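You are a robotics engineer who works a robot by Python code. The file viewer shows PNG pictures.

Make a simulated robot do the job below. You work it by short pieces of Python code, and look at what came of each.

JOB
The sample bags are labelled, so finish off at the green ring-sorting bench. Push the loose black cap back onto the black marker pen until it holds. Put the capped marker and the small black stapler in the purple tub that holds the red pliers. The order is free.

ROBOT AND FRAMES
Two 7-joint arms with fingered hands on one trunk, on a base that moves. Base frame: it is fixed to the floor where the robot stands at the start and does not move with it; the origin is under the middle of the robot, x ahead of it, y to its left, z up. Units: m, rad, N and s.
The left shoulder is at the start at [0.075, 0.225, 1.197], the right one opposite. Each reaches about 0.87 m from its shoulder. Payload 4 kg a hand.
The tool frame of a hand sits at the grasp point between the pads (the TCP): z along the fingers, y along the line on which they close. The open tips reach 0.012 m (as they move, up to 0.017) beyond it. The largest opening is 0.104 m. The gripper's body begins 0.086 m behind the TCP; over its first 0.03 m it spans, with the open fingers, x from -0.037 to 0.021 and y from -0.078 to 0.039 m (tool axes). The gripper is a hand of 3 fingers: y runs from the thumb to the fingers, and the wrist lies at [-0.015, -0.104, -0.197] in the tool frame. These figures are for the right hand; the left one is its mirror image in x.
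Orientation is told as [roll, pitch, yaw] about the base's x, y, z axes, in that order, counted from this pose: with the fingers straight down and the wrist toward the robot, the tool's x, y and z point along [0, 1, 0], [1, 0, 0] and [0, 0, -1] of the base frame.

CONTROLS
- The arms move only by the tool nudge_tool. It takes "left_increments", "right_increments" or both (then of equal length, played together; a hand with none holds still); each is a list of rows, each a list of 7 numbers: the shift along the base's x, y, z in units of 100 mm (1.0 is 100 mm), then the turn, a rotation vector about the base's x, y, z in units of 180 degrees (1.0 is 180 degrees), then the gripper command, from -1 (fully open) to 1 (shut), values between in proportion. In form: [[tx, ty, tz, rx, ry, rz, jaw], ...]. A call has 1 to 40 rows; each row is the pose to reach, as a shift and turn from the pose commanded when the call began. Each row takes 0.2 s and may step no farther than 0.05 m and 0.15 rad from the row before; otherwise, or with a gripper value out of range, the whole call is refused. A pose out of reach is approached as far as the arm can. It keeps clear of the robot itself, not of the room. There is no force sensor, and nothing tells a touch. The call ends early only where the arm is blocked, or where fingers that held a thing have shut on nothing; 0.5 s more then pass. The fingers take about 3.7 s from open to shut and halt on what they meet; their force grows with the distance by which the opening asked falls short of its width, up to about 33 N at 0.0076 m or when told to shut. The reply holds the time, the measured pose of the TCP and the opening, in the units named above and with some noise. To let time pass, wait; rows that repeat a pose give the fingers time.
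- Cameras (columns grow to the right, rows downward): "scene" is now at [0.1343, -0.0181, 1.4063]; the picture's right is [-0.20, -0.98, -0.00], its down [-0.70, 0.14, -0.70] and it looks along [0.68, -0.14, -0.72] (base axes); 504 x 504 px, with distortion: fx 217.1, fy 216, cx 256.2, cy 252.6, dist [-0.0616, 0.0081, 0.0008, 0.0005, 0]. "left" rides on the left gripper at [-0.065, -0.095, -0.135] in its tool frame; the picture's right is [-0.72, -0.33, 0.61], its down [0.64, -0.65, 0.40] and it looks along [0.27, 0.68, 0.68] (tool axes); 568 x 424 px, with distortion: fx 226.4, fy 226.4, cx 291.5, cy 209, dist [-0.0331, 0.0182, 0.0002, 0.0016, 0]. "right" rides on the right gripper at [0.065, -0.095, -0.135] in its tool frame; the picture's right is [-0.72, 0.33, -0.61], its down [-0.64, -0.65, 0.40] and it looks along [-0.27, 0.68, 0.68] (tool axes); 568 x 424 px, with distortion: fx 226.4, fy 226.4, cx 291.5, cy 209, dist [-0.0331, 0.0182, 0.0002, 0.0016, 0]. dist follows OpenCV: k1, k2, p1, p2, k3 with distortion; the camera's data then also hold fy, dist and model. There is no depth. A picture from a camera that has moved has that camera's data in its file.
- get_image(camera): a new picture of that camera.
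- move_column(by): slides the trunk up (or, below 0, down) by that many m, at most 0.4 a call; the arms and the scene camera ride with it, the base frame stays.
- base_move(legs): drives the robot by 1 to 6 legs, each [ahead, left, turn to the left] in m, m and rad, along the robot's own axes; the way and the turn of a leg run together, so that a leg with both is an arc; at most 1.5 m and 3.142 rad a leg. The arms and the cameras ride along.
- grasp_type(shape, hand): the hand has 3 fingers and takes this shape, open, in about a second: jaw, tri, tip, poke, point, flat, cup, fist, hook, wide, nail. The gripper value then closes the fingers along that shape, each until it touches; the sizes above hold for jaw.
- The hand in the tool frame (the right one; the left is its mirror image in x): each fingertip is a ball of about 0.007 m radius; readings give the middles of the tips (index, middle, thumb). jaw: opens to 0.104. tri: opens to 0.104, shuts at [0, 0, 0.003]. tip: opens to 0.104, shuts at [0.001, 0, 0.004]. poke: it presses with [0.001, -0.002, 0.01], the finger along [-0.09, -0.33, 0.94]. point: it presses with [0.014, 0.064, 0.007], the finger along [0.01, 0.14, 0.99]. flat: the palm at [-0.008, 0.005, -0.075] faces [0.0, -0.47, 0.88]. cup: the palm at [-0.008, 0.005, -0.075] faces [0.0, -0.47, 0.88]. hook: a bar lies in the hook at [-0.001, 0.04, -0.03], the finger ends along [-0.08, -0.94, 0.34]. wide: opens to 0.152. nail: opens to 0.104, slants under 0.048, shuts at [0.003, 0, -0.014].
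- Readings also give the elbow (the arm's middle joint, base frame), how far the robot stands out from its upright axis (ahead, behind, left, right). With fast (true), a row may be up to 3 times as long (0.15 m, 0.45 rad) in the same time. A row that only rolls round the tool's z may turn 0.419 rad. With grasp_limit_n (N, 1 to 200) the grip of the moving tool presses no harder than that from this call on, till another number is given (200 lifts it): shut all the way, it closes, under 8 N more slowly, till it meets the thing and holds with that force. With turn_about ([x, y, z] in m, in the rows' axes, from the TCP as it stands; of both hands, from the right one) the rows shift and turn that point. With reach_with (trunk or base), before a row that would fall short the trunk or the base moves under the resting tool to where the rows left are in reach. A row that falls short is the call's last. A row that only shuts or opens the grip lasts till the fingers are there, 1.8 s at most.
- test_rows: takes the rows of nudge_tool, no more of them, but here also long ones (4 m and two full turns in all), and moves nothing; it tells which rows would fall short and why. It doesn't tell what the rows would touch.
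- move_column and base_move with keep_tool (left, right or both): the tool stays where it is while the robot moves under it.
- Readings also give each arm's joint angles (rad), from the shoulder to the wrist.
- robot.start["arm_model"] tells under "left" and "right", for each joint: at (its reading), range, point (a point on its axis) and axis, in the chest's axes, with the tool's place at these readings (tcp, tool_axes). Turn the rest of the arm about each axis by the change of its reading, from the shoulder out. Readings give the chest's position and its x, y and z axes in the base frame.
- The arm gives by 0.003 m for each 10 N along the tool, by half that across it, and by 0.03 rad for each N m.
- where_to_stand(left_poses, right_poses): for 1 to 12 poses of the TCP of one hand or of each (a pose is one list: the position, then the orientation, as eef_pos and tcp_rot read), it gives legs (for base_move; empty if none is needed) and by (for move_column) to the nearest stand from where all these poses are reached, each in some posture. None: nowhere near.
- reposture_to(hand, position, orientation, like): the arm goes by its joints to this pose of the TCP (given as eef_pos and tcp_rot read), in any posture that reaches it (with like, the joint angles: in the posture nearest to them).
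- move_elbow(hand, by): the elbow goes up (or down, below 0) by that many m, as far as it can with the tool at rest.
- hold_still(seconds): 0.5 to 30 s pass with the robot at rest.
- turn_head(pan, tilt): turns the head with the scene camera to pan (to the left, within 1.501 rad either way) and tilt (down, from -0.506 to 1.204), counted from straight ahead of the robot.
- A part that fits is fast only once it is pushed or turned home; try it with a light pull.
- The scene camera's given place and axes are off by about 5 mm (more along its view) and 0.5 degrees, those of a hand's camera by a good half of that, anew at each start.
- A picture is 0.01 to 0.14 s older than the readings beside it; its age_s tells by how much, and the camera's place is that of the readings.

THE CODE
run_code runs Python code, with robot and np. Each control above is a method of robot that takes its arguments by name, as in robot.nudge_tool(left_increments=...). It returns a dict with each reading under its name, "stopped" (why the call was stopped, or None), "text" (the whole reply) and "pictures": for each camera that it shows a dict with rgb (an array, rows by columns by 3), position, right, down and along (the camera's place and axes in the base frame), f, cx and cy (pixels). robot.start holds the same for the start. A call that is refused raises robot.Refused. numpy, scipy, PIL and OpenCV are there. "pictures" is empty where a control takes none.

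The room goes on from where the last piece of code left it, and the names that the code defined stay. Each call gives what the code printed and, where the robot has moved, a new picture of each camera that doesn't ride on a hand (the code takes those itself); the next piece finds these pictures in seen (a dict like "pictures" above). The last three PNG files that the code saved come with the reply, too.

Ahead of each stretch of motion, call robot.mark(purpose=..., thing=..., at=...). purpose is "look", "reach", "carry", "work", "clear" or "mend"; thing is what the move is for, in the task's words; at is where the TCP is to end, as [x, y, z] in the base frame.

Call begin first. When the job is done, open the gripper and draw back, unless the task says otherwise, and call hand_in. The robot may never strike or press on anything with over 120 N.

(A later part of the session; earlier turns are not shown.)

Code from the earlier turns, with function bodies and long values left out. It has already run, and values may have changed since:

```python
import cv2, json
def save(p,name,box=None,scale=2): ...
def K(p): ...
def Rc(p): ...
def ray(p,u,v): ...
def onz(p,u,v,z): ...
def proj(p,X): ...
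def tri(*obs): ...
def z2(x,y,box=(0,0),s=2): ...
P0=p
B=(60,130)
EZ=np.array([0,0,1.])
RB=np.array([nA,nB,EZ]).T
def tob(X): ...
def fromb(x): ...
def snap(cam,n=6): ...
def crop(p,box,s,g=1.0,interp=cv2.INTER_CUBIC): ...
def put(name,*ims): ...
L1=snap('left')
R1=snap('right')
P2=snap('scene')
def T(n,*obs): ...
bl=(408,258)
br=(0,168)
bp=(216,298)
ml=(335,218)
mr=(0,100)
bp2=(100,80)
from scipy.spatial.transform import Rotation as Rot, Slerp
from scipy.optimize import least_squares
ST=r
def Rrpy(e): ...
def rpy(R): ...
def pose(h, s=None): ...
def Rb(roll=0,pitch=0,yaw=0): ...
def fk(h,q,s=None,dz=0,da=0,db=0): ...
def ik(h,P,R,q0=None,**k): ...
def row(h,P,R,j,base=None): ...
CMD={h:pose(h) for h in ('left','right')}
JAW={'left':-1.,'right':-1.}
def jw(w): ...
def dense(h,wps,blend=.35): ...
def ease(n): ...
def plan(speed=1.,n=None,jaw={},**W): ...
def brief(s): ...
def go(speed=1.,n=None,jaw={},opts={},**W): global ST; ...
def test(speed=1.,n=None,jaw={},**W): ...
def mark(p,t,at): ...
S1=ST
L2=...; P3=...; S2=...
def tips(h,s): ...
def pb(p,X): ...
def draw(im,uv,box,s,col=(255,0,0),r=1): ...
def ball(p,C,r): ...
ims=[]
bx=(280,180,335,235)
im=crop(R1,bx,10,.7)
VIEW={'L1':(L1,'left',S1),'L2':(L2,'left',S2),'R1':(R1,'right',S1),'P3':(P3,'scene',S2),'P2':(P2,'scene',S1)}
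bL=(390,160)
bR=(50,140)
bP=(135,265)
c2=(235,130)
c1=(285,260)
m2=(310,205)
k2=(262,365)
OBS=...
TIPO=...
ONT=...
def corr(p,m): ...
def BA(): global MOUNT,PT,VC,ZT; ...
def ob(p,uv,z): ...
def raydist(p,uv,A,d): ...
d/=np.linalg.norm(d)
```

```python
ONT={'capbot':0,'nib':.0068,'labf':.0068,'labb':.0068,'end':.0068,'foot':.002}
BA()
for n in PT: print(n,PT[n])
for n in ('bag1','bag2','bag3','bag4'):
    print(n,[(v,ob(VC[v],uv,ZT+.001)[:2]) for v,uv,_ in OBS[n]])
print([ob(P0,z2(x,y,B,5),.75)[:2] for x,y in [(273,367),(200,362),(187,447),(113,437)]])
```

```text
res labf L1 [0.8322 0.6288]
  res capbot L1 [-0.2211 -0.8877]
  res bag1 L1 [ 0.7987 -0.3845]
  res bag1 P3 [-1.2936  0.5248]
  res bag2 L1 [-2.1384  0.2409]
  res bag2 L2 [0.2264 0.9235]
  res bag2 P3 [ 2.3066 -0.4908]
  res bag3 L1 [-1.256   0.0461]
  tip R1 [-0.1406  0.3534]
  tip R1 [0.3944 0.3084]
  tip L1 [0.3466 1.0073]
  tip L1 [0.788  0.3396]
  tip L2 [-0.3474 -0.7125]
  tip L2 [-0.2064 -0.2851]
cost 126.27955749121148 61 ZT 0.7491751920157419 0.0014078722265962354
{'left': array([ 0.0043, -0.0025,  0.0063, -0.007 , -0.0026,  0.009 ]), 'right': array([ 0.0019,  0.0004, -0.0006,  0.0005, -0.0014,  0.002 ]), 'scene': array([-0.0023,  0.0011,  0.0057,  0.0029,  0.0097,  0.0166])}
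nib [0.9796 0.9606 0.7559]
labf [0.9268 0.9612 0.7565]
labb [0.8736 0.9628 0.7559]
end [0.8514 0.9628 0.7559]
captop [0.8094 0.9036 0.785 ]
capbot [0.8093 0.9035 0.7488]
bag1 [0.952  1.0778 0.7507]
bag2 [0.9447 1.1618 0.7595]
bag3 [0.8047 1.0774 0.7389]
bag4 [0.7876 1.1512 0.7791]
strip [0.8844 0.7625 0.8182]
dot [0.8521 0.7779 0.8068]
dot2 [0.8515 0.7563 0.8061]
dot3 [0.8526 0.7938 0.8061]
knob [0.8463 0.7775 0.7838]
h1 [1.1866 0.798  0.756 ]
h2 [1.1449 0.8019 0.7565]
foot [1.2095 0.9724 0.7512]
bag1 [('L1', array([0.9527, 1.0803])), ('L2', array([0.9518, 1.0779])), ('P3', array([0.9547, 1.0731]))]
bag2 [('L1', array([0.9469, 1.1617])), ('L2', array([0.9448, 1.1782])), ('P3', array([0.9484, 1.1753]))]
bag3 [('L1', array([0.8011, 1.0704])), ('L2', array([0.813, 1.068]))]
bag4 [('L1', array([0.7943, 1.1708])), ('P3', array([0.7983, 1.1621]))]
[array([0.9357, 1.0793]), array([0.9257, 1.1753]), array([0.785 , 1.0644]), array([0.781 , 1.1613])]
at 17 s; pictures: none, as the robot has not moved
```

```python
OBS['bag2']=OBS['bag2'][1:];del OBS['bag3']
ONT.update(bag1=.001,bag2=.001,bag4=.001)
BA()
for n in PT: print(n,PT[n])
for n,o in [('tubFL',[('L1',z2(690,338)),('R1',z2(286,196)),('P2',z2(549,700,bp2,4))]),('tubFL2',[('L1',z2(712,341)),('R1',z2(284,213)),('P2',z2(566,714,bp2,4))]),('hinge',[('L1',z2(118,228,bL,5)),('R1',z2(1105-890,93,bR,5))])]:
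    T(n,*[(VC[v],*uv) for v,uv in o])
print('cam',tob(VC['L2']['position']))
```

```text
res labf L1 [0.3726 0.7667]
  tip R1 [-0.2116  0.2042]
  tip R1 [0.2712 0.1732]
  tip L1 [0.2922 0.5299]
  tip L1 [ 0.7495 -0.2394]
  tip L2 [-0.3455 -0.7092]
  tip L2 [-0.0785 -0.4609]
cost 28.500854151772238 61 ZT 0.7486276679126245 0.001394789150293032
{'left': array([ 0.0041, -0.0016,  0.0044, -0.003 , -0.0012,  0.0051]), 'right': array([ 0.0014,  0.0007, -0.0008,  0.0012,  0.0011,  0.0005]), 'scene': array([ 0.0025, -0.0012, -0.0065,  0.0026,  0.0028,  0.0092])}
nib [0.9808 0.9602 0.7553]
labf [0.9274 0.9607 0.7559]
labb [0.8735 0.9615 0.7554]
end [0.8513 0.9615 0.7554]
captop [0.8092 0.9023 0.7848]
capbot [0.8092 0.9023 0.7482]
bag1 [0.9529 1.0792 0.7497]
bag2 [0.9459 1.182  0.7496]
bag4 [0.7936 1.1684 0.7496]
strip [0.8835 0.7613 0.8204]
dot [0.8513 0.7766 0.8088]
dot2 [0.8506 0.7551 0.8084]
dot3 [0.8519 0.7925 0.808 ]
knob [0.8456 0.7761 0.7858]
h1 [1.1854 0.797  0.7588]
h2 [1.1436 0.8008 0.7592]
foot [1.211  0.9724 0.7506]
tubFL [1.0055 0.8826 0.8735] [0.0007, 0.0014, 0.0007]
tubFL2 [0.9861 0.8682 0.8747] [0.0025, 0.0008, 0.0029]
hinge [0.8731 0.8446 0.8516] [0.0008, 0.0008]
cam [0.9556 0.8711 0.9504]
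at 17 s; pictures: none, as the robot has not moved
```

```python
go(left=[([.889,.9598,.7598],Rb(0,0,89.3))],n=6,jaw={'left':jw(.03)})
S3=ST;L3=snap('left');R3=snap('right')
def C(p,c): return corr(p,MOUNT[c])
def cyl(p,A,d,prof,n=12):
    o=tob(p['position']);e=np.cross(d,A-o);e/=np.linalg.norm(e);pts=[]
    for (t0,r0),(t1,r1) in zip(prof[:-1],prof[1:]):
        for s in np.linspace(0,1,max(2,int(abs(t1-t0)/2))):
            for sg in (1,-1): pts.append(A+d*(t0+s*(t1-t0))/1000+sg*e*(r0+s*(r1-r0))/1000)
    return pb(p,pts)
MK=[(-129,6.8),(-30,6.8),(-30,5.5),(-19,5.5),(-18,4),(-7,2.4),(0,0)]
bx=(250,150,470,310);im=crop(L3,bx,6,.6);q=C(L3,'left')
d=PT['nib']-PT['end'];d/=np.linalg.norm(d)
draw(im,cyl(q,PT['nib'],d,MK),bx,6)
for c in tips('left',S3): draw(im,ball(q,c,.007),bx,6,(255,255,0))
put('a.png',im);save(R3,'r.png')
```

```text
t 18.5 stopped None
left [0.8871 0.9619 0.7615] [-0.1 -0.1 89.3] w 0.0301 err [-1.8791  2.1493  1.7   ] q [0.56, -0.026, -0.405, 0.927, -0.351, -1.726, 2.051] tips [[-0.006, 0.0217, 0.004], [0.0111, 0.0221, 0.0042], [-0.0007, -0.0219, 0.0026]]
right [0.7966 0.6143 1.0784] [ 0.1  0.1 -0.2] w 0.1038 err [ 2.288   0.5525 -0.5   ] q [0.419, 0.859, -0.318, 2.41, 0.646, -1.773, 0.894] tips [[0.0061, 0.0578, 0.0032], [-0.0117, 0.0592, 0.0045], [0.0009, -0.0586, 0.0018]]
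at 19 s; pictures: scene, a.png, r.png
```

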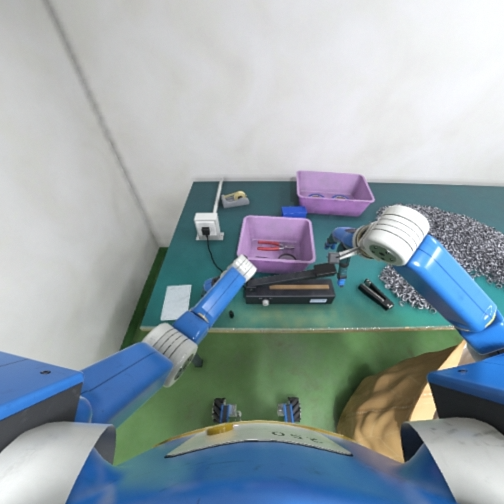

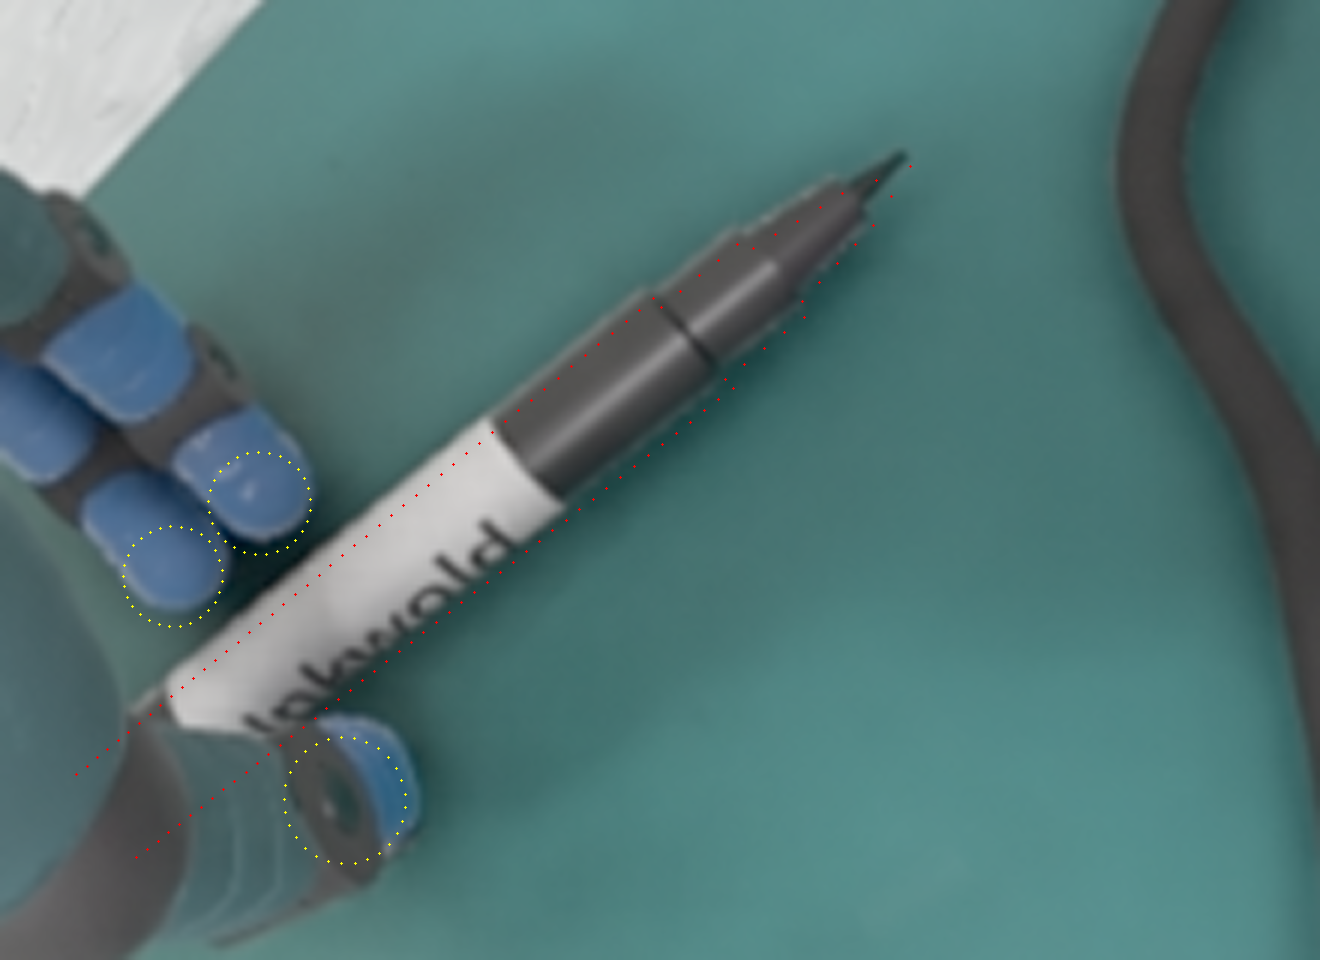

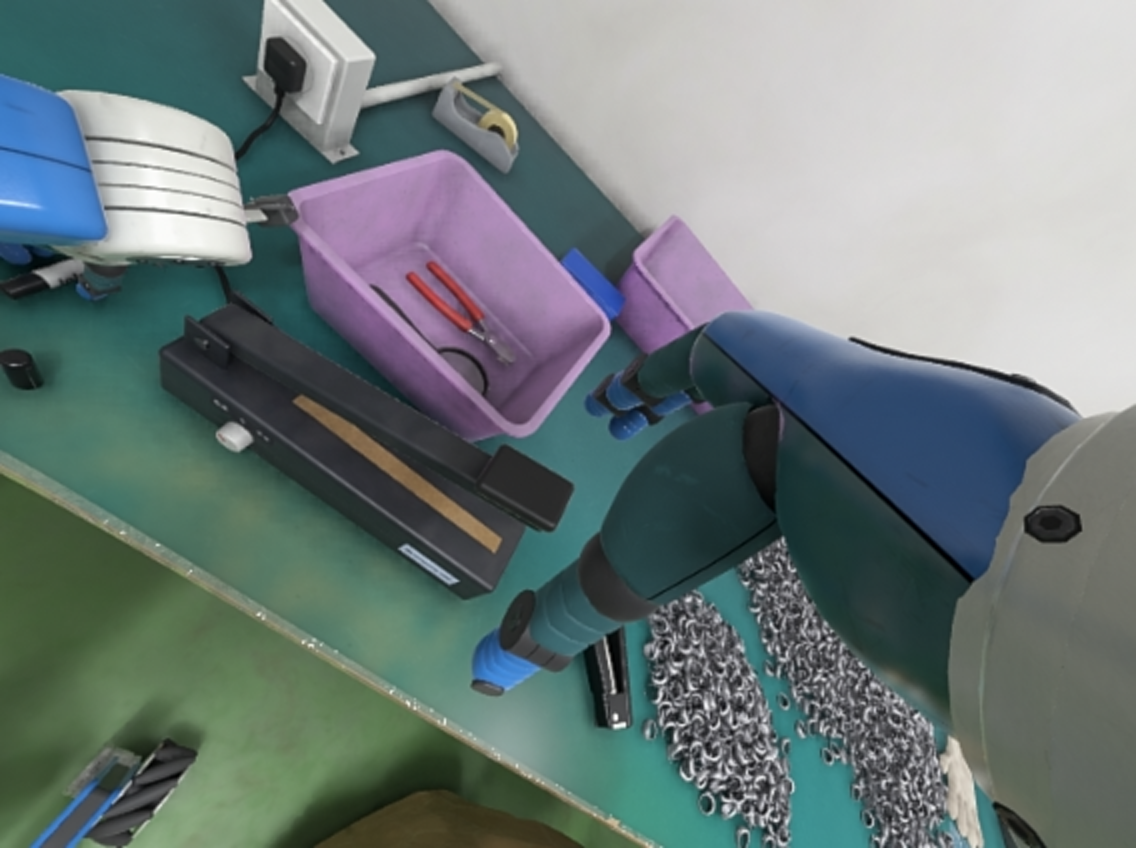

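```python
def rows_go(h,seq,opts={}):
    global ST
    rows=[[float(v) for v in row(h,P,R,j,CMD[h])] for P,R,j in seq]
    ST=robot.nudge_tool(**{h+'_increments':rows},**opts)
    CMD[h]=(np.array(seq[-1][0],float),seq[-1][1]);JAW[h]=seq[-1][2];brief(ST)
P=[.889,.9598,.7588];R=Rb(0,0,89.3)
rows_go('left',[(P,R,jw(.024)),(P,R,1)])
S4=ST;L4=snap('left')
im=crop(L4,bx,6,.6);q=C(L4,'left')
draw(im,cyl(q,PT['nib'],d,MK),bx,6)
for c in tips('left',S4): draw(im,ball(q,c,.007),bx,6,(255,255,0))
put('a.png',im)
```

```text
t 19.7 stopped None
left [0.8874 0.9619 0.761 ] [ 0.1 -0.1 89.3] w 0.0154 err [-1.6119  2.0565  2.2   ] q [0.56, -0.026, -0.405, 0.923, -0.351, -1.723, 2.051] tips [[-0.0056, 0.0124, 0.0026], [0.0115, 0.0131, 0.0022], [-0.0008, -0.0085, -0.0009]]
right [0.7969 0.6145 1.0784] [ 0.1  0.1 -0.2] w 0.1038 err [ 2.558   0.6832 -0.5   ] q [0.419, 0.859, -0.319, 2.41, 0.646, -1.775, 0.894] tips [[0.0061, 0.0578, 0.0032], [-0.0117, 0.0592, 0.0045], [0.0009, -0.0586, 0.0018]]
at 20 s; pictures: scene, a.png
```

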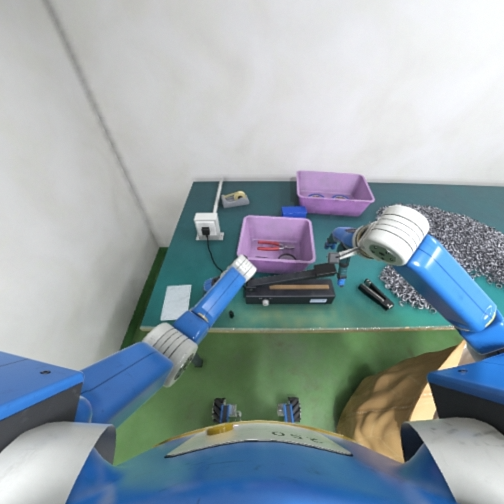

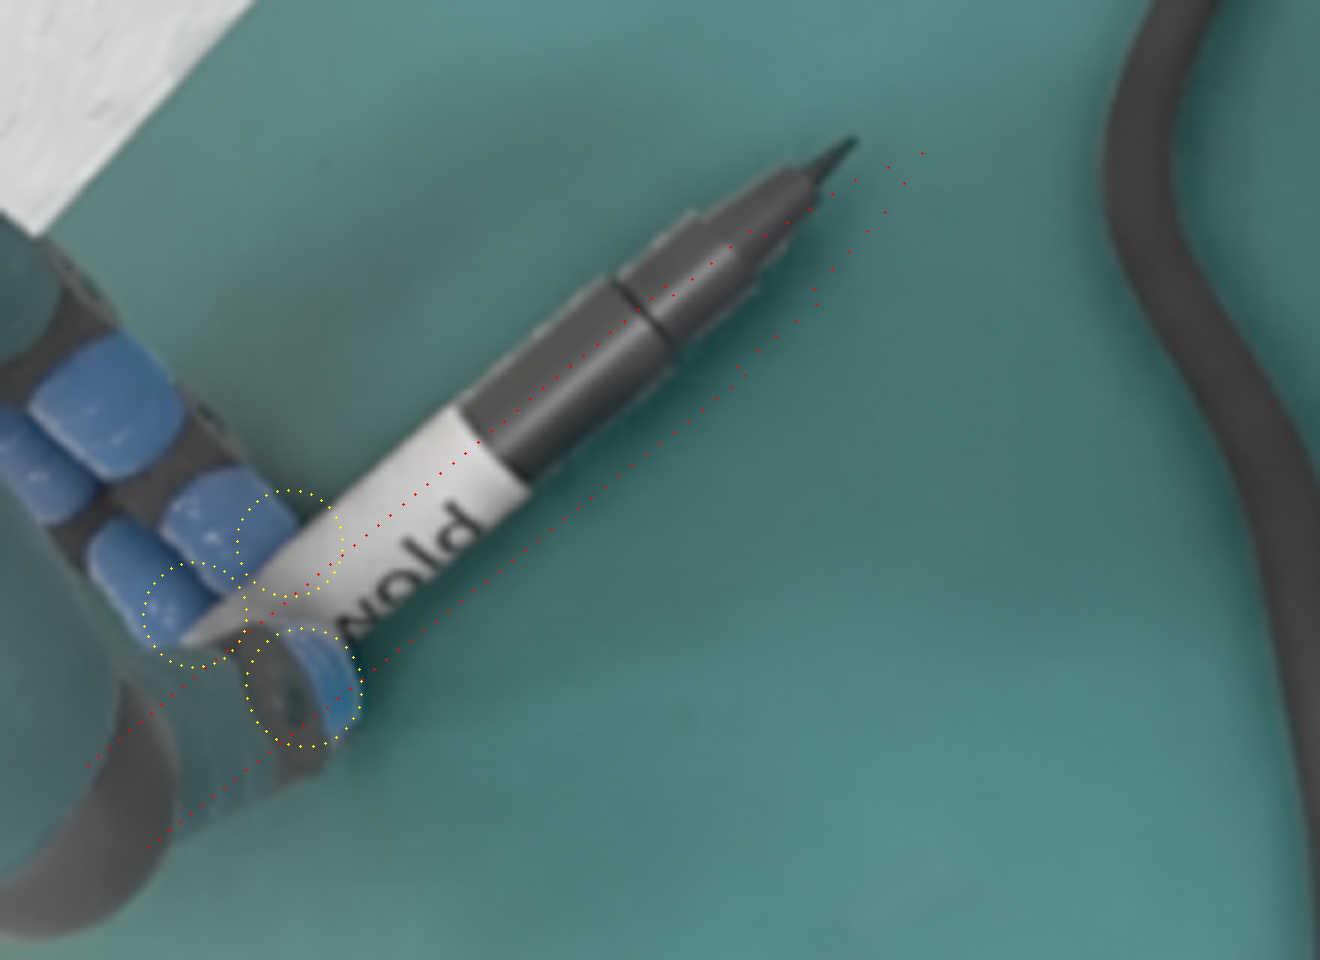

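```python
def Rx(dg): return Rot.from_euler('x',dg,degrees=True).as_matrix()
PLa=np.array([.89,1.02,.97]);RLa=Rb(-35,0,0);u0=-RLa[:,0]
RRa=Rx(55)@Rb(0,0,55)
q=ik('left',PLa,RLa,q0=S1['left_joint angles']);print(q[0],q[1],q[2][[3,5]])
q0=None
for P,R in [([.809,.902,.83],Rb(0,0,15)),([.809,.902,.774],Rb(0,0,15)),(PLa+u0*.135,RRa),(PLa+u0*.08,RRa)]:
    q=ik('right',np.array(P),R,q0=q0);q0=q[0];print(P,q[0],q[1],q[2][3],q[2][5],'cam',P+R@[.065,-.095,-.135])
W=[([.885,.963,.86],Rb(0,0,87)),(PLa,RLa)]
if test(left=W):
    mark('carry','black marker pen',PLa)
    go(left=W)
    S5=ST;L5=snap('left');R5=snap('right');save(L5,'l.png');save(R5,'r.png');put('a.png',crop(L5,bx,6,.6))
```

```text
[ 0.297  -0.0874  0.4877  1.8526  0.5272 -1.5889 -0.056 ] 0.00021447587140131856 [[0.5186 1.0176 0.9977]
 [0.7856 1.1456 1.123 ]]
[0.809, 0.902, 0.83] [ 0.5045  0.1804 -1.0355  1.5949  0.001  -1.2705  0.9667] 0.00022840739118095235 [0.5735 0.5705 1.0242] [0.7121 0.8604 1.0273] cam [0.7004 0.9402 0.965 ]
[0.809, 0.902, 0.774] [ 0.476   0.1492 -1.0728  1.426  -0.0529 -1.1158  1.0097] 3.930343145313003e-05 [0.5634 0.5794 1.0179] [0.7121 0.8604 0.9713] cam [0.7004 0.9402 0.909 ]
[0.89   0.9094 1.0474] [ 0.375   0.0188 -0.1987  1.5558  1.3687 -0.9595 -0.634 ] 0.0006902200262715638 [0.5451 0.5978 1.0086] [0.8425 0.6938 1.0834] cam [0.7823 0.7756 1.0917]
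[0.89   0.9545 1.0159] [ 0.3861 -0.0633 -0.2411  1.4257  1.3622 -0.8877 -0.7457] 4.5261428803990084e-05 [0.5446 0.6256 1.0106] [0.8425 0.7389 1.0519] cam [0.7823 0.8206 1.0601]
16 rows: every row is in reach
t 24.0 stopped None
left [0.8898 1.0213 0.9712] [-35.    0.4  -0.2] w 0.012 err [-0.1609  1.265   1.2   ] q [0.175, 0.696, -0.147, 1.857, 1.004, -1.037, 0.534] tips [[-0.0065, 0.0112, 0.0031], [0.0102, 0.0119, 0.0033], [-0.0015, -0.0092, 0.0016]]
right [0.796  0.6145 1.0784] [ 0.   0.1 -0.2] w 0.1038 err [ 1.7536  0.7381 -0.5   ] q [0.419, 0.859, -0.318, 2.409, 0.646, -1.773, 0.892] tips [[0.0061, 0.0578, 0.0032], [-0.0117, 0.0592, 0.0045], [0.0009, -0.0586, 0.0018]]
at 24 s; pictures: scene, l.png, r.png, a.png
```

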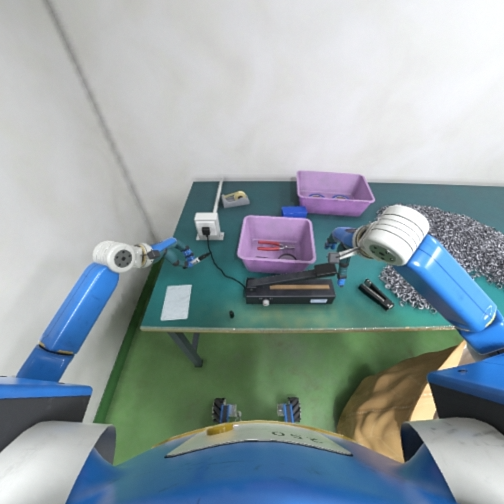

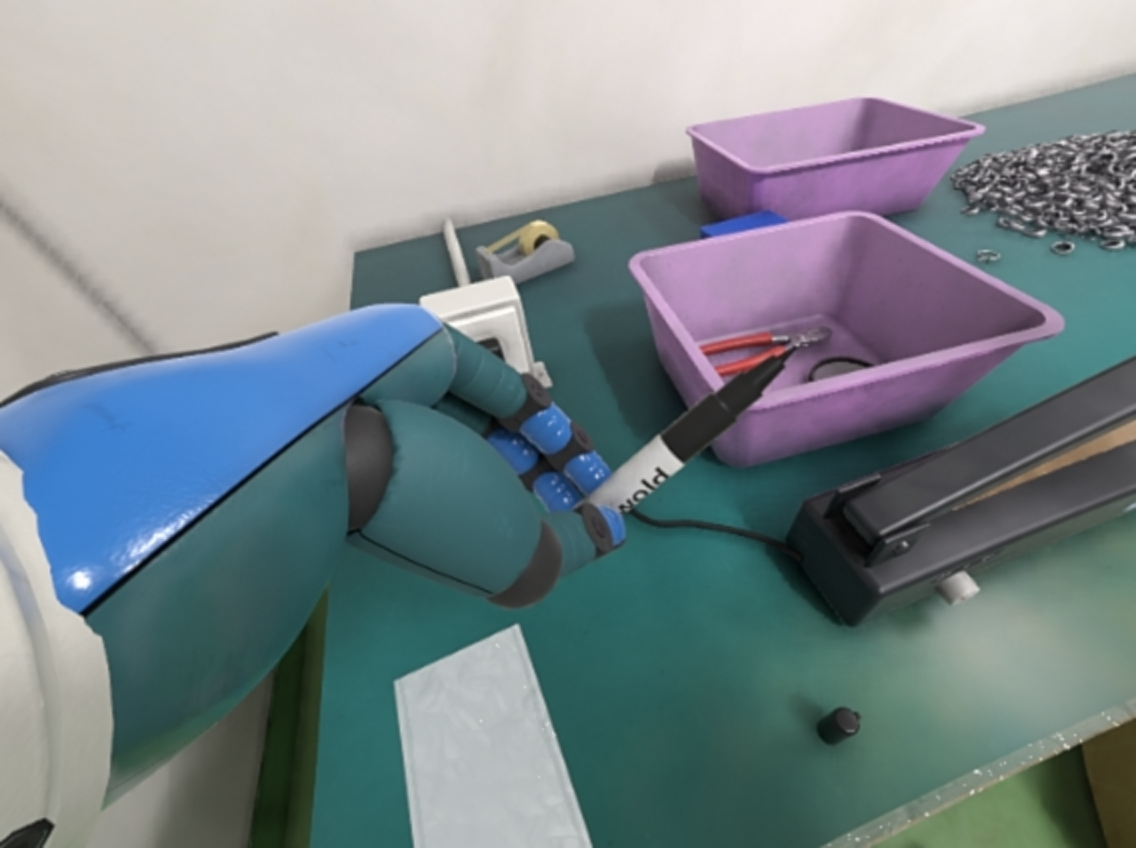

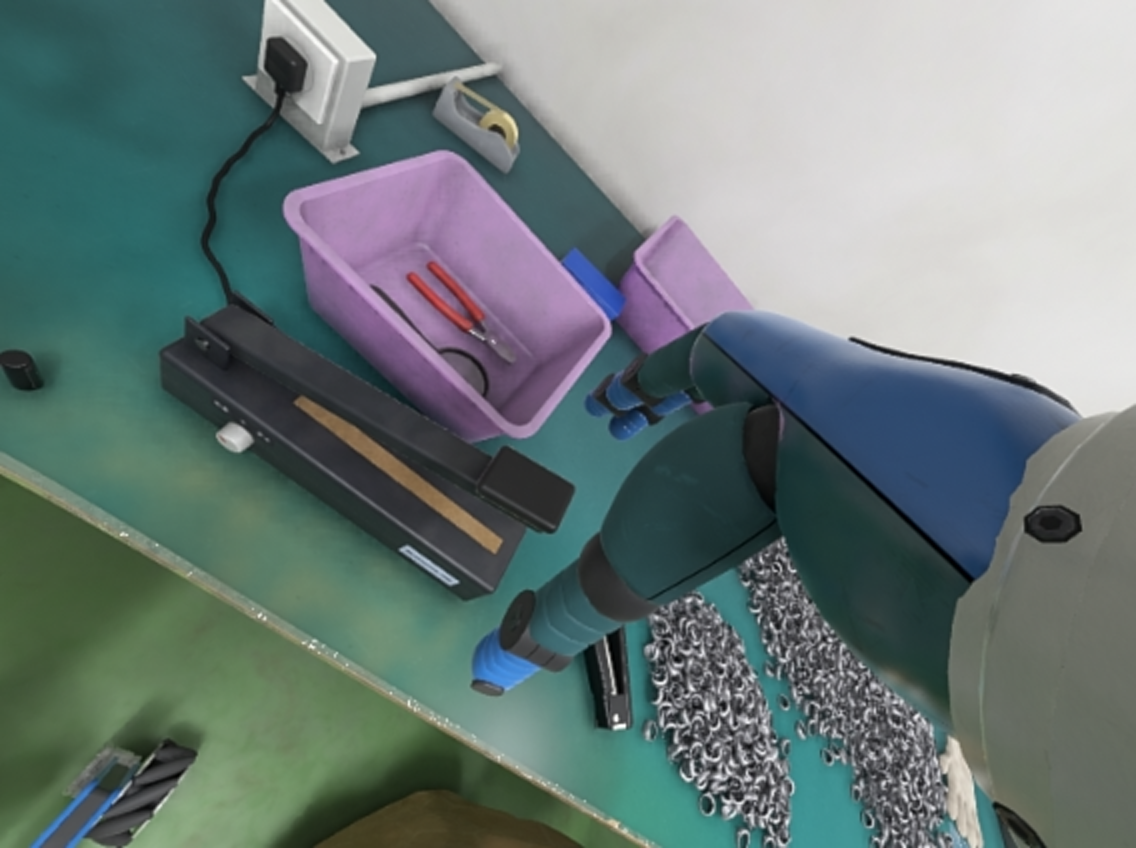

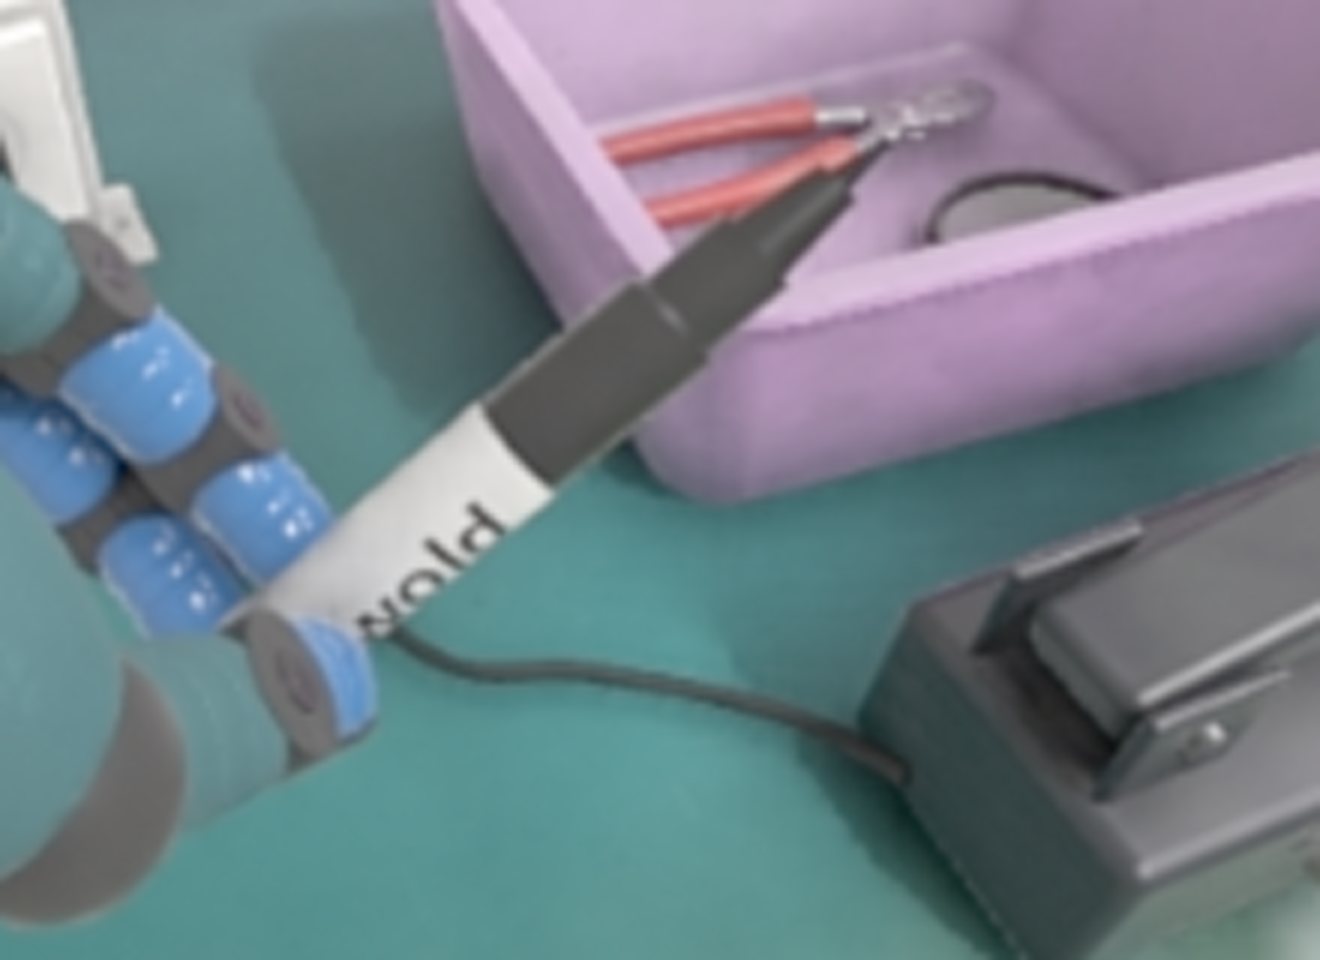

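```python
print(ob(C(L5,'left'),z2(848,723),.785))
Rc15=Rb(0,0,15);Pc=np.array([*PT['captop'][:2],.808])-Rc15@[-.002,.0015,0]-[.002,.0007,0]
W=[([.785,.85,.90],Rb(0,0,12)),(Pc,Rc15)]
if test(right=W):
    mark('reach','loose black cap',[.808,.904,.774])
    go(right=W,jaw={'right':jw(.036)})
    S6=ST;L6=snap('left');R6=snap('right');save(L6,'l.png');save(R6,'r.png')
    CP=[(0,7.1),(36,7.1)]
    b6=(235,195,355,325);im=crop(R6,b6,7,.6);q=C(R6,'right')
    draw(im,cyl(q,PT['capbot'],EZ,CP),b6,7);draw(im,pb(q,PT['captop']),b6,7,r=2)
    for c in tips('right',S6): draw(im,ball(q,c,.007),b6,7,(255,255,0))
    b7=(390,290,510,420);im2=crop(L6,b7,7,.6);q=C(L6,'left')
    draw(im2,cyl(q,PT['capbot'],EZ,CP),b7,7);draw(im2,pb(q,PT['captop']),b7,7,r=2)
    for c in tips('right',S6): draw(im2,ball(q,c,.007),b7,7,(255,255,0))
    put('a.png',im,im2)
```

```text
[0.8068 0.9011 0.785 ]
11 rows: every row is in reach
t 27.4 stopped None
left [0.8891 1.0215 0.9698] [-35.    0.4  -0.2] w 0.0118 err [-0.9189  1.4534 -0.2   ] q [0.173, 0.695, -0.147, 1.857, 1.004, -1.037, 0.534] tips [[-0.0065, 0.0112, 0.0031], [0.011, 0.0121, 0.0035], [-0.0007, -0.009, 0.0003]]
right [0.8074 0.9051 0.8085] [-0.1 -0.2 14.9] w 0.0356 err [2.1524 1.9463 0.5   ] q [0.518, 0.192, -1.091, 1.552, -0.007, -1.222, 1.028] tips [[0.0055, 0.0252, 0.0046], [-0.0106, 0.025, 0.0039], [0.0002, -0.0256, 0.0032]]
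at 27 s; pictures: scene, l.png, r.png, a.png
```

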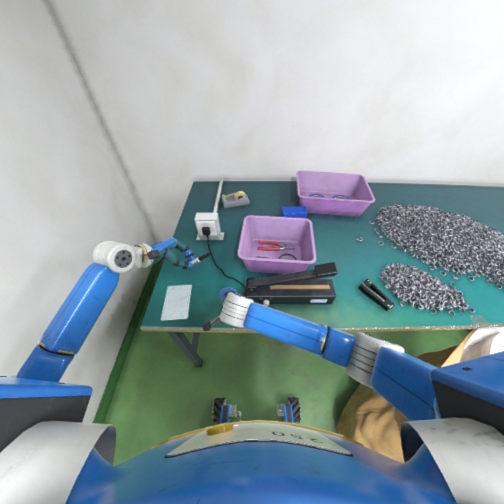

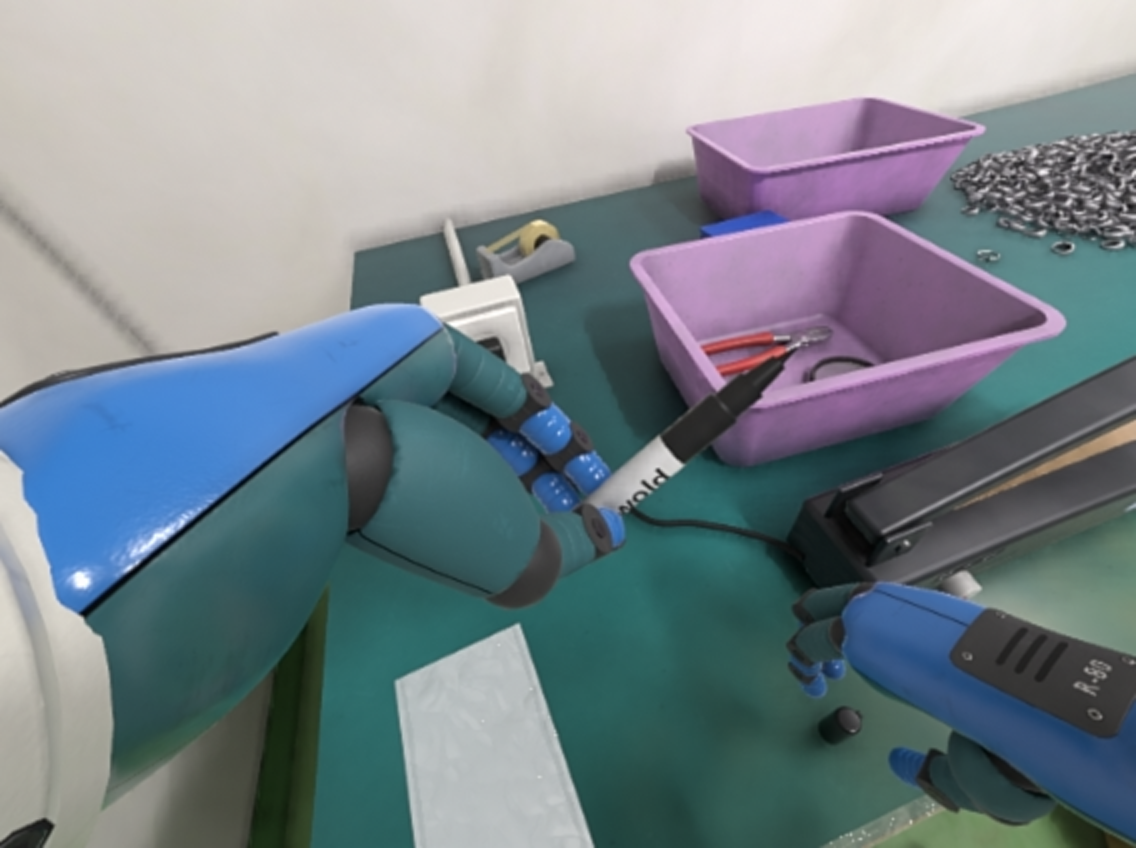

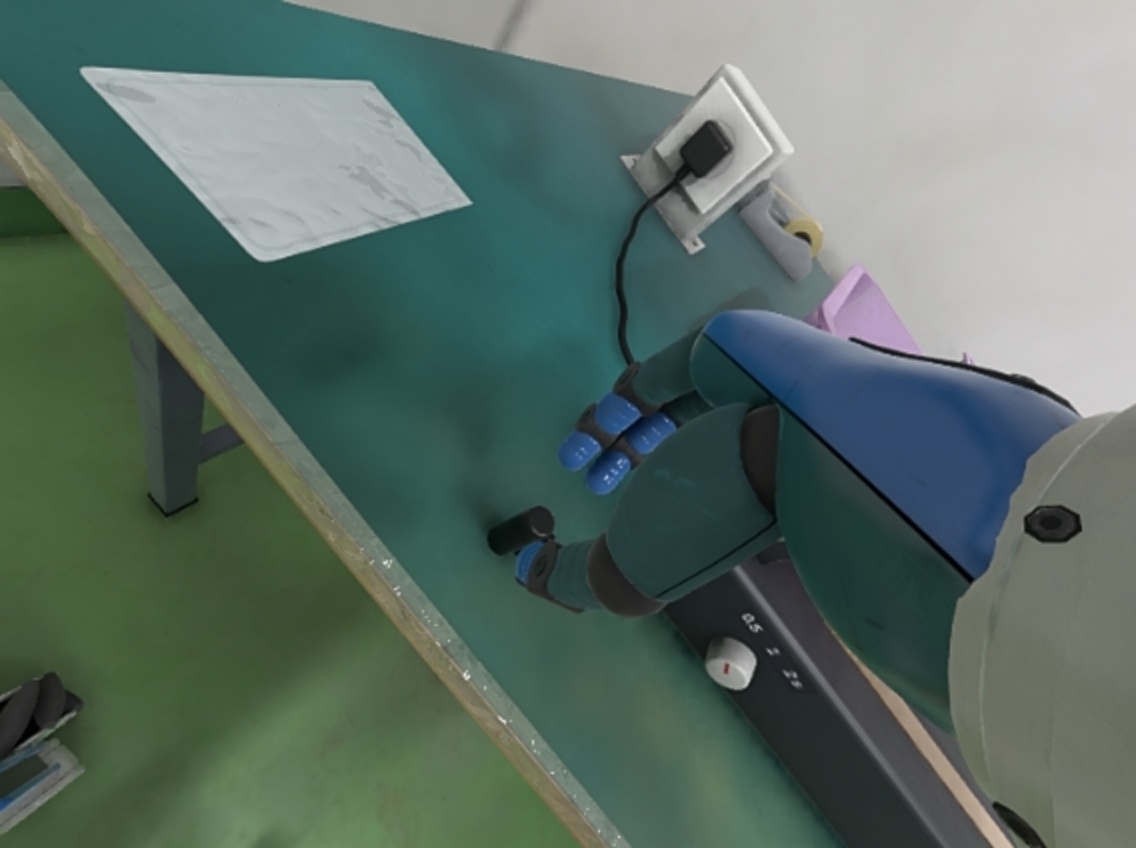

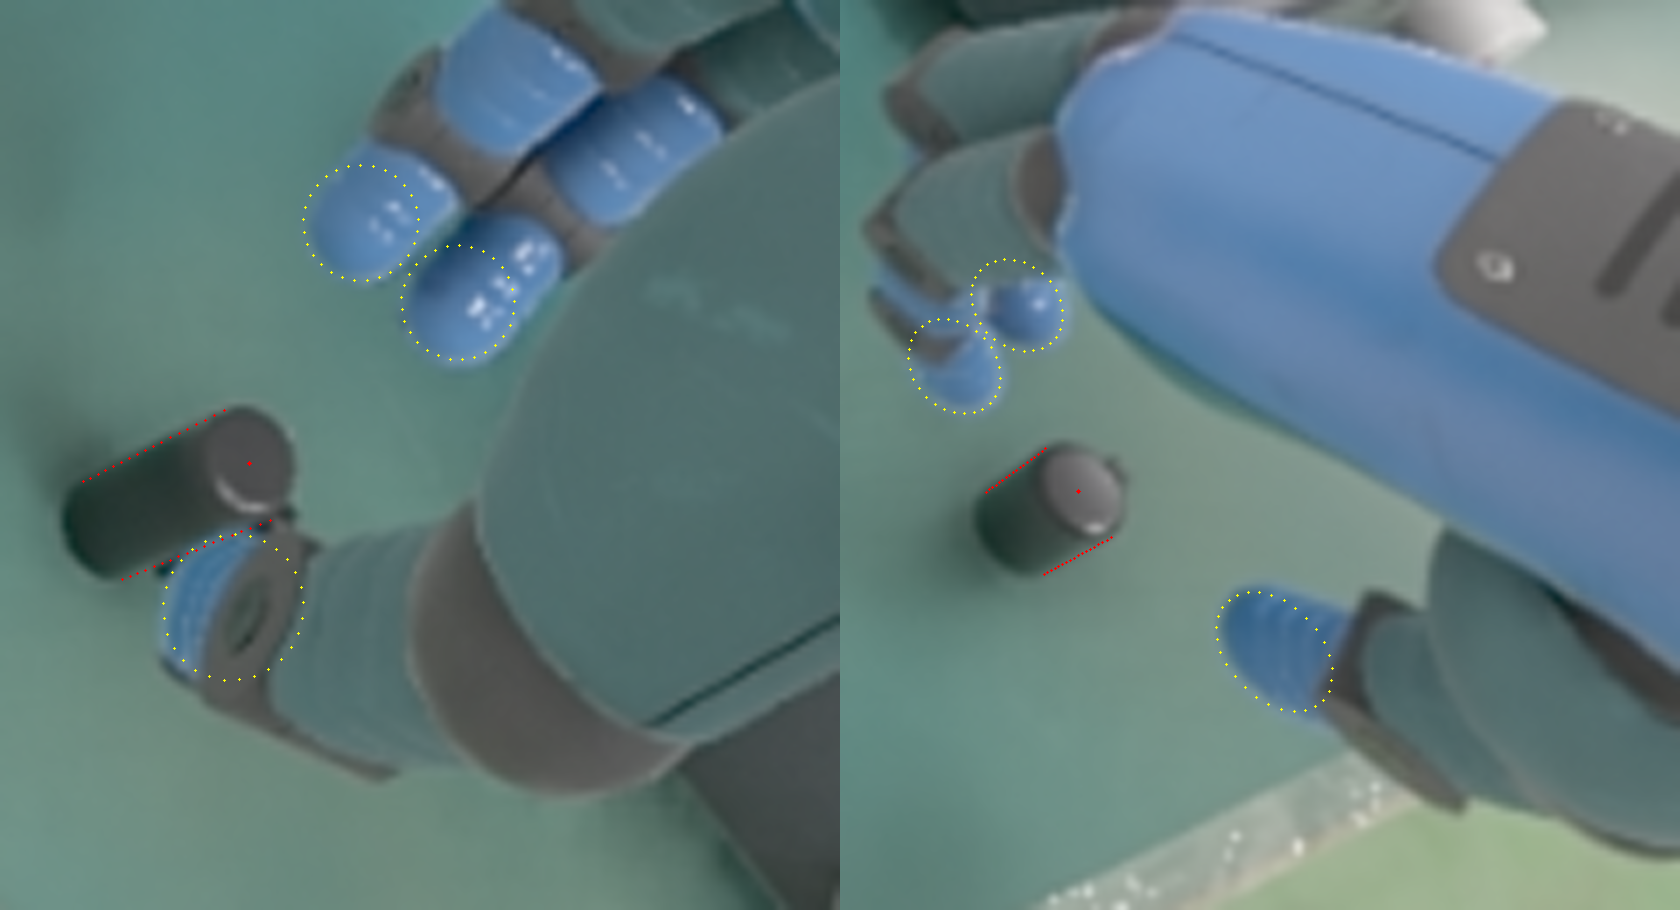

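```python
Pg=Pc+[0,-.0007,0];Pg[2]=.774
s_=ease(5)[0]
rows_go('right',[(Pc+(Pg-Pc)*s,Rc15,jw(.036-.012*s)) for s in s_]+[(Pg,Rc15,1)],opts={'grasp_limit_n':7})
S7=ST;L7=snap('left');R7=snap('right')
im=crop(R7,b6,7,.6);q=C(R7,'right')
draw(im,cyl(q,PT['capbot'],EZ,CP),b6,7);draw(im,pb(q,PT['captop']),b6,7,r=2)
for c in tips('right',S7): draw(im,ball(q,c,.007),b6,7,(255,255,0))
b7=(370,290,490,420);im2=crop(L7,b7,7,.6);q=C(L7,'left')
draw(im2,cyl(q,PT['capbot'],EZ,CP),b7,7);draw(im2,pb(q,PT['captop']),b7,7,r=2)
for c in tips('right',S7): draw(im2,ball(q,c,.007),b7,7,(255,255,0))
put('a.png',im,im2)
```

```text
t 30.0 stopped None
left [0.889  1.0215 0.9698] [-35.    0.4  -0.2] w 0.0118 err [-0.9624  1.5434 -0.2   ] q [0.173, 0.695, -0.148, 1.857, 1.004, -1.037, 0.534] tips [[-0.0065, 0.0112, 0.0031], [0.011, 0.0121, 0.0035], [-0.0007, -0.009, 0.0003]]
right [0.8069 0.9033 0.7755] [-0.1 -0.2 14.9] w 0.0079 err [1.6826 0.8632 1.5   ] q [0.508, 0.176, -1.122, 1.45, -0.035, -1.131, 1.065] tips [[0.0056, 0.0106, 0.004], [-0.011, 0.0124, 0.0042], [-0.0001, -0.0122, 0.0029]]
at 30 s; pictures: scene, a.png
```

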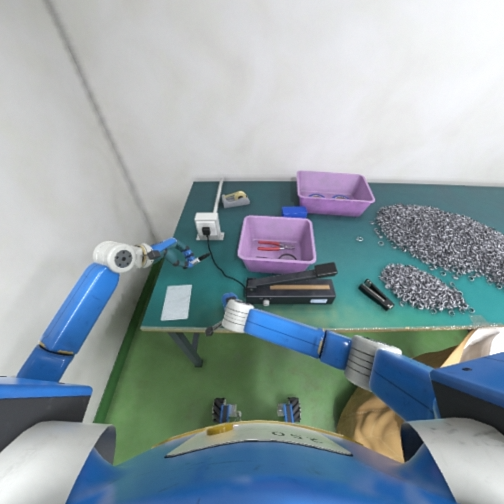

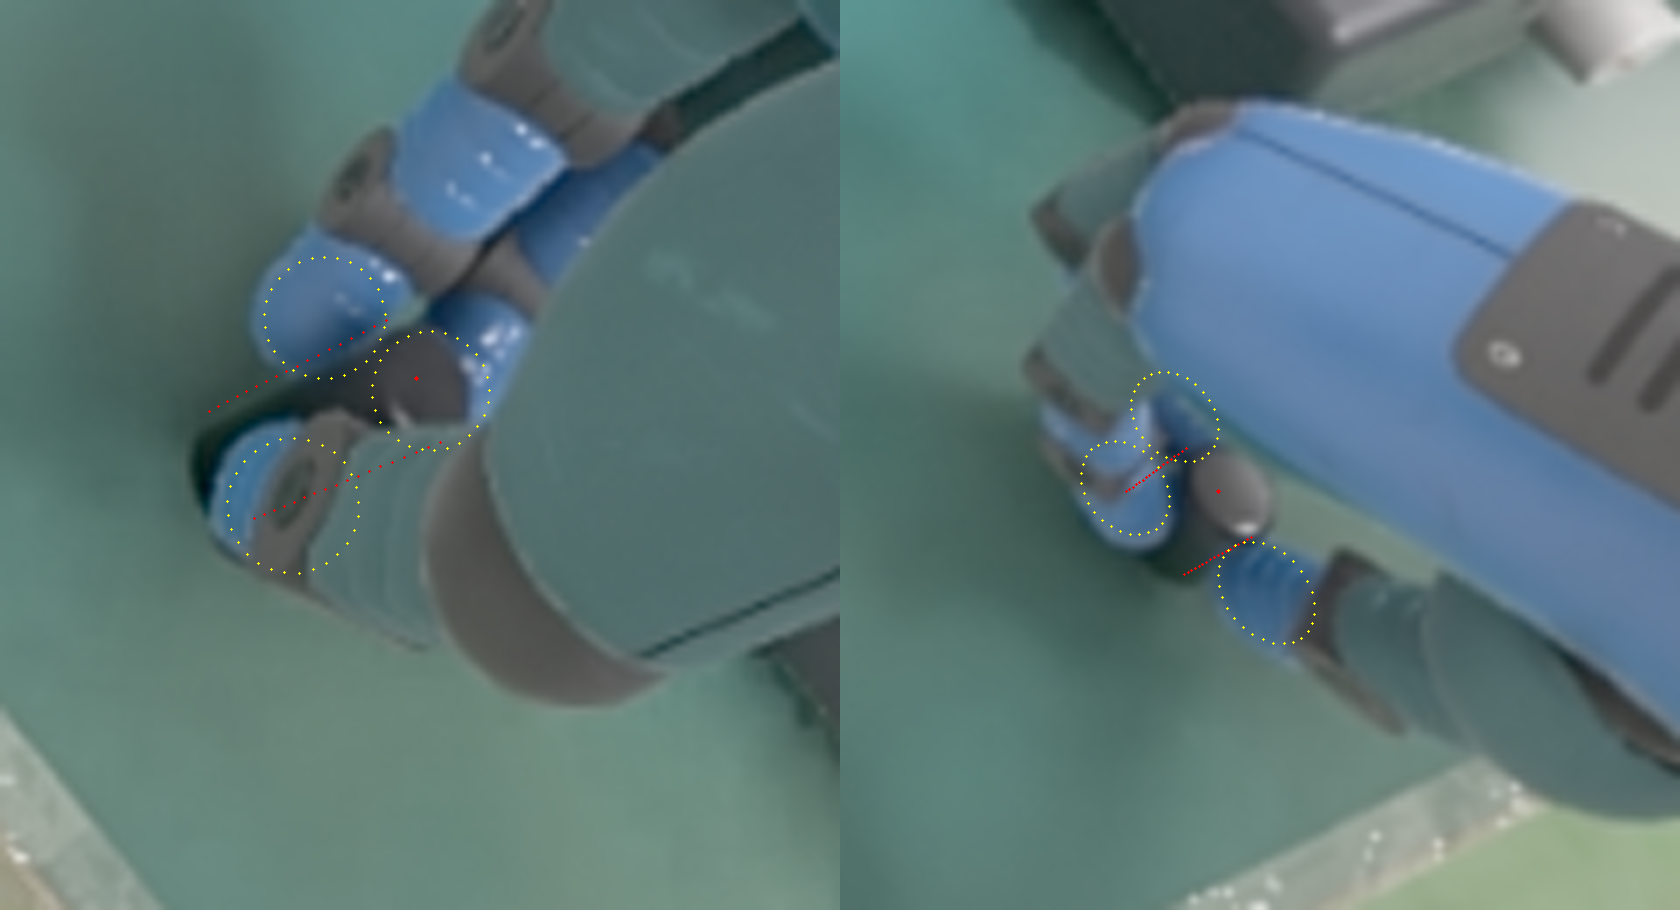

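```python
PLa=np.array([.90,1.005,1.0]);Ppre=PLa+u0*.142
mark('carry','loose black cap',Ppre)
rows_go('right',[(Pg+[0,0,z],Rc15,1) for z in (0,.003,.010,.022)],opts={'grasp_limit_n':18})
R8=snap('right');put('c.png',crop(R8,b6,7,.6),crop(snap('left'),(380,290,500,420),7,.6))
WR=[([.812,.875,.89],Rx(18)@Rb(0,0,28)),([.875,.855,1.06],Rx(50)@Rb(0,0,51)),(Ppre,RRa)];WL=[(PLa,RLa)]
test(right=WR,left=WL)
```

```text
t 31.3 stopped None
left [0.8892 1.0215 0.9698] [-35.    0.4  -0.2] w 0.0119 err [-0.8289  1.497  -0.2   ] q [0.173, 0.695, -0.148, 1.857, 1.004, -1.037, 0.534] tips [[-0.0065, 0.0112, 0.0031], [0.011, 0.0121, 0.0035], [-0.0007, -0.009, 0.0003]]
right [0.8069 0.9031 0.7964] [-0.1 -0.1 14.9] w 0.007 err [1.6798 0.6397 0.4   ] q [0.515, 0.188, -1.103, 1.518, -0.014, -1.19, 1.044] tips [[0.0062, 0.0057, 0.0021], [-0.0125, 0.0115, 0.0037], [0.0014, -0.011, 0.0021]]
11 rows: every row is in reach
at 31 s; pictures: scene, c.png
```

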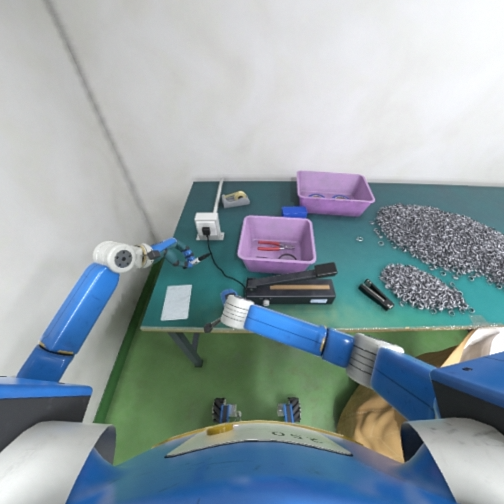

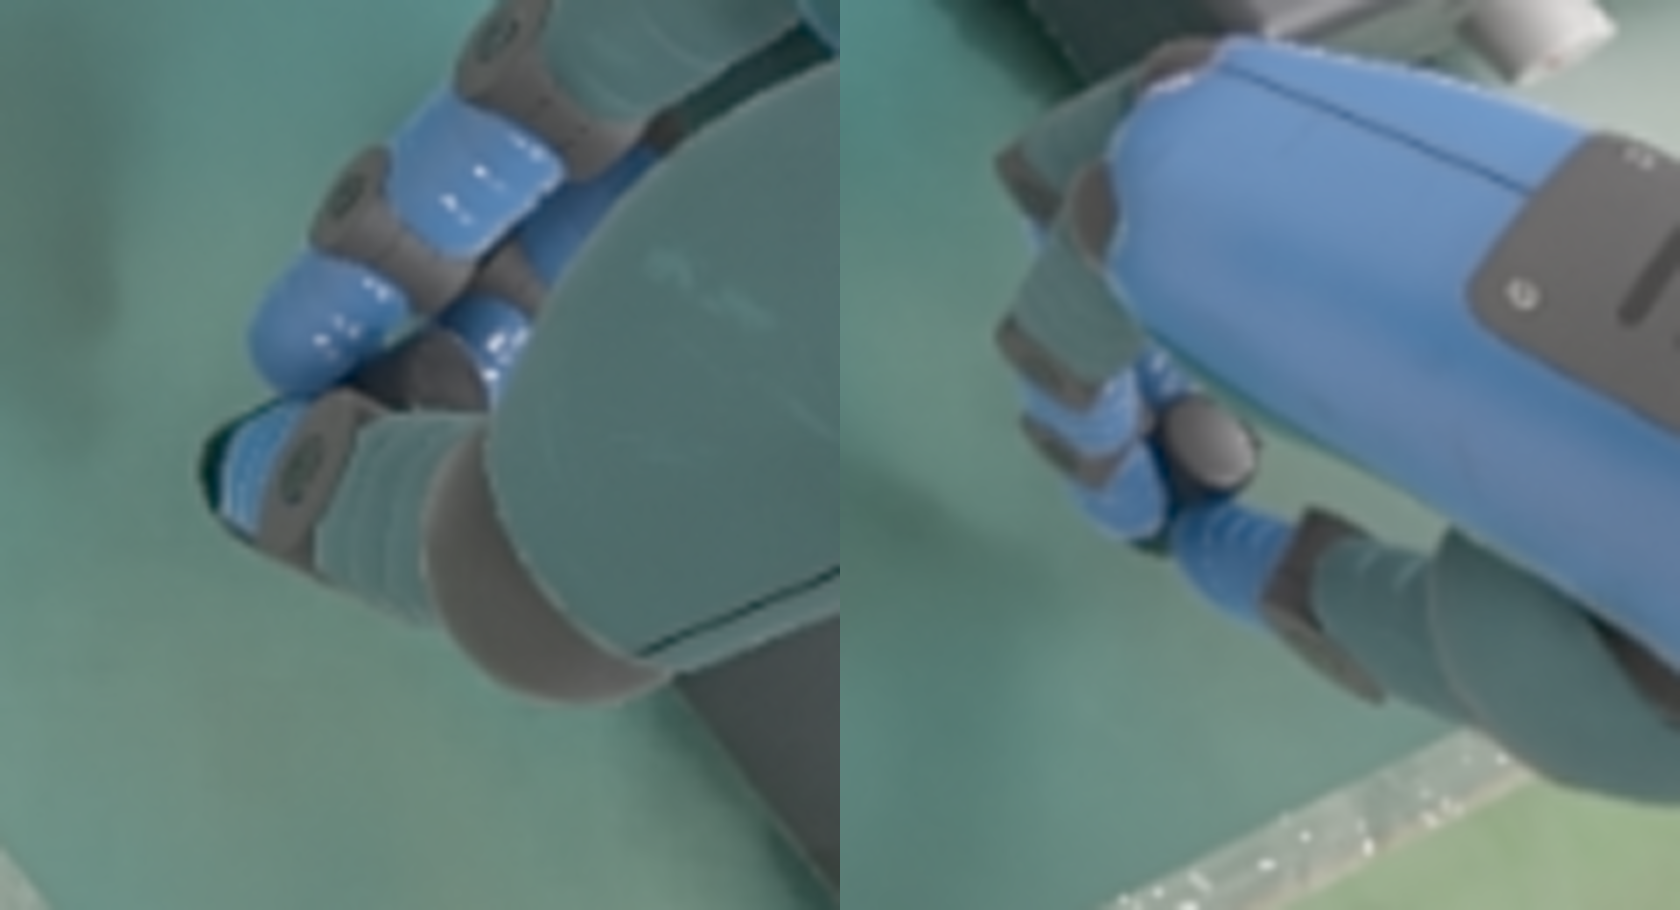

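```python
import time
time.sleep(1.0)
R9=snap('right');g=robot.get_image(camera='right');print(g['taken'],g['text'][:200])
a=crop(R8,b6,7,.6);b=crop(R9,b6,7,.6)
put('c.png',b,np.clip(128+3*(b.astype(int)-a),0,255).astype(np.uint8))
```

```text
taken
at 31 s; pictures: c.png
```

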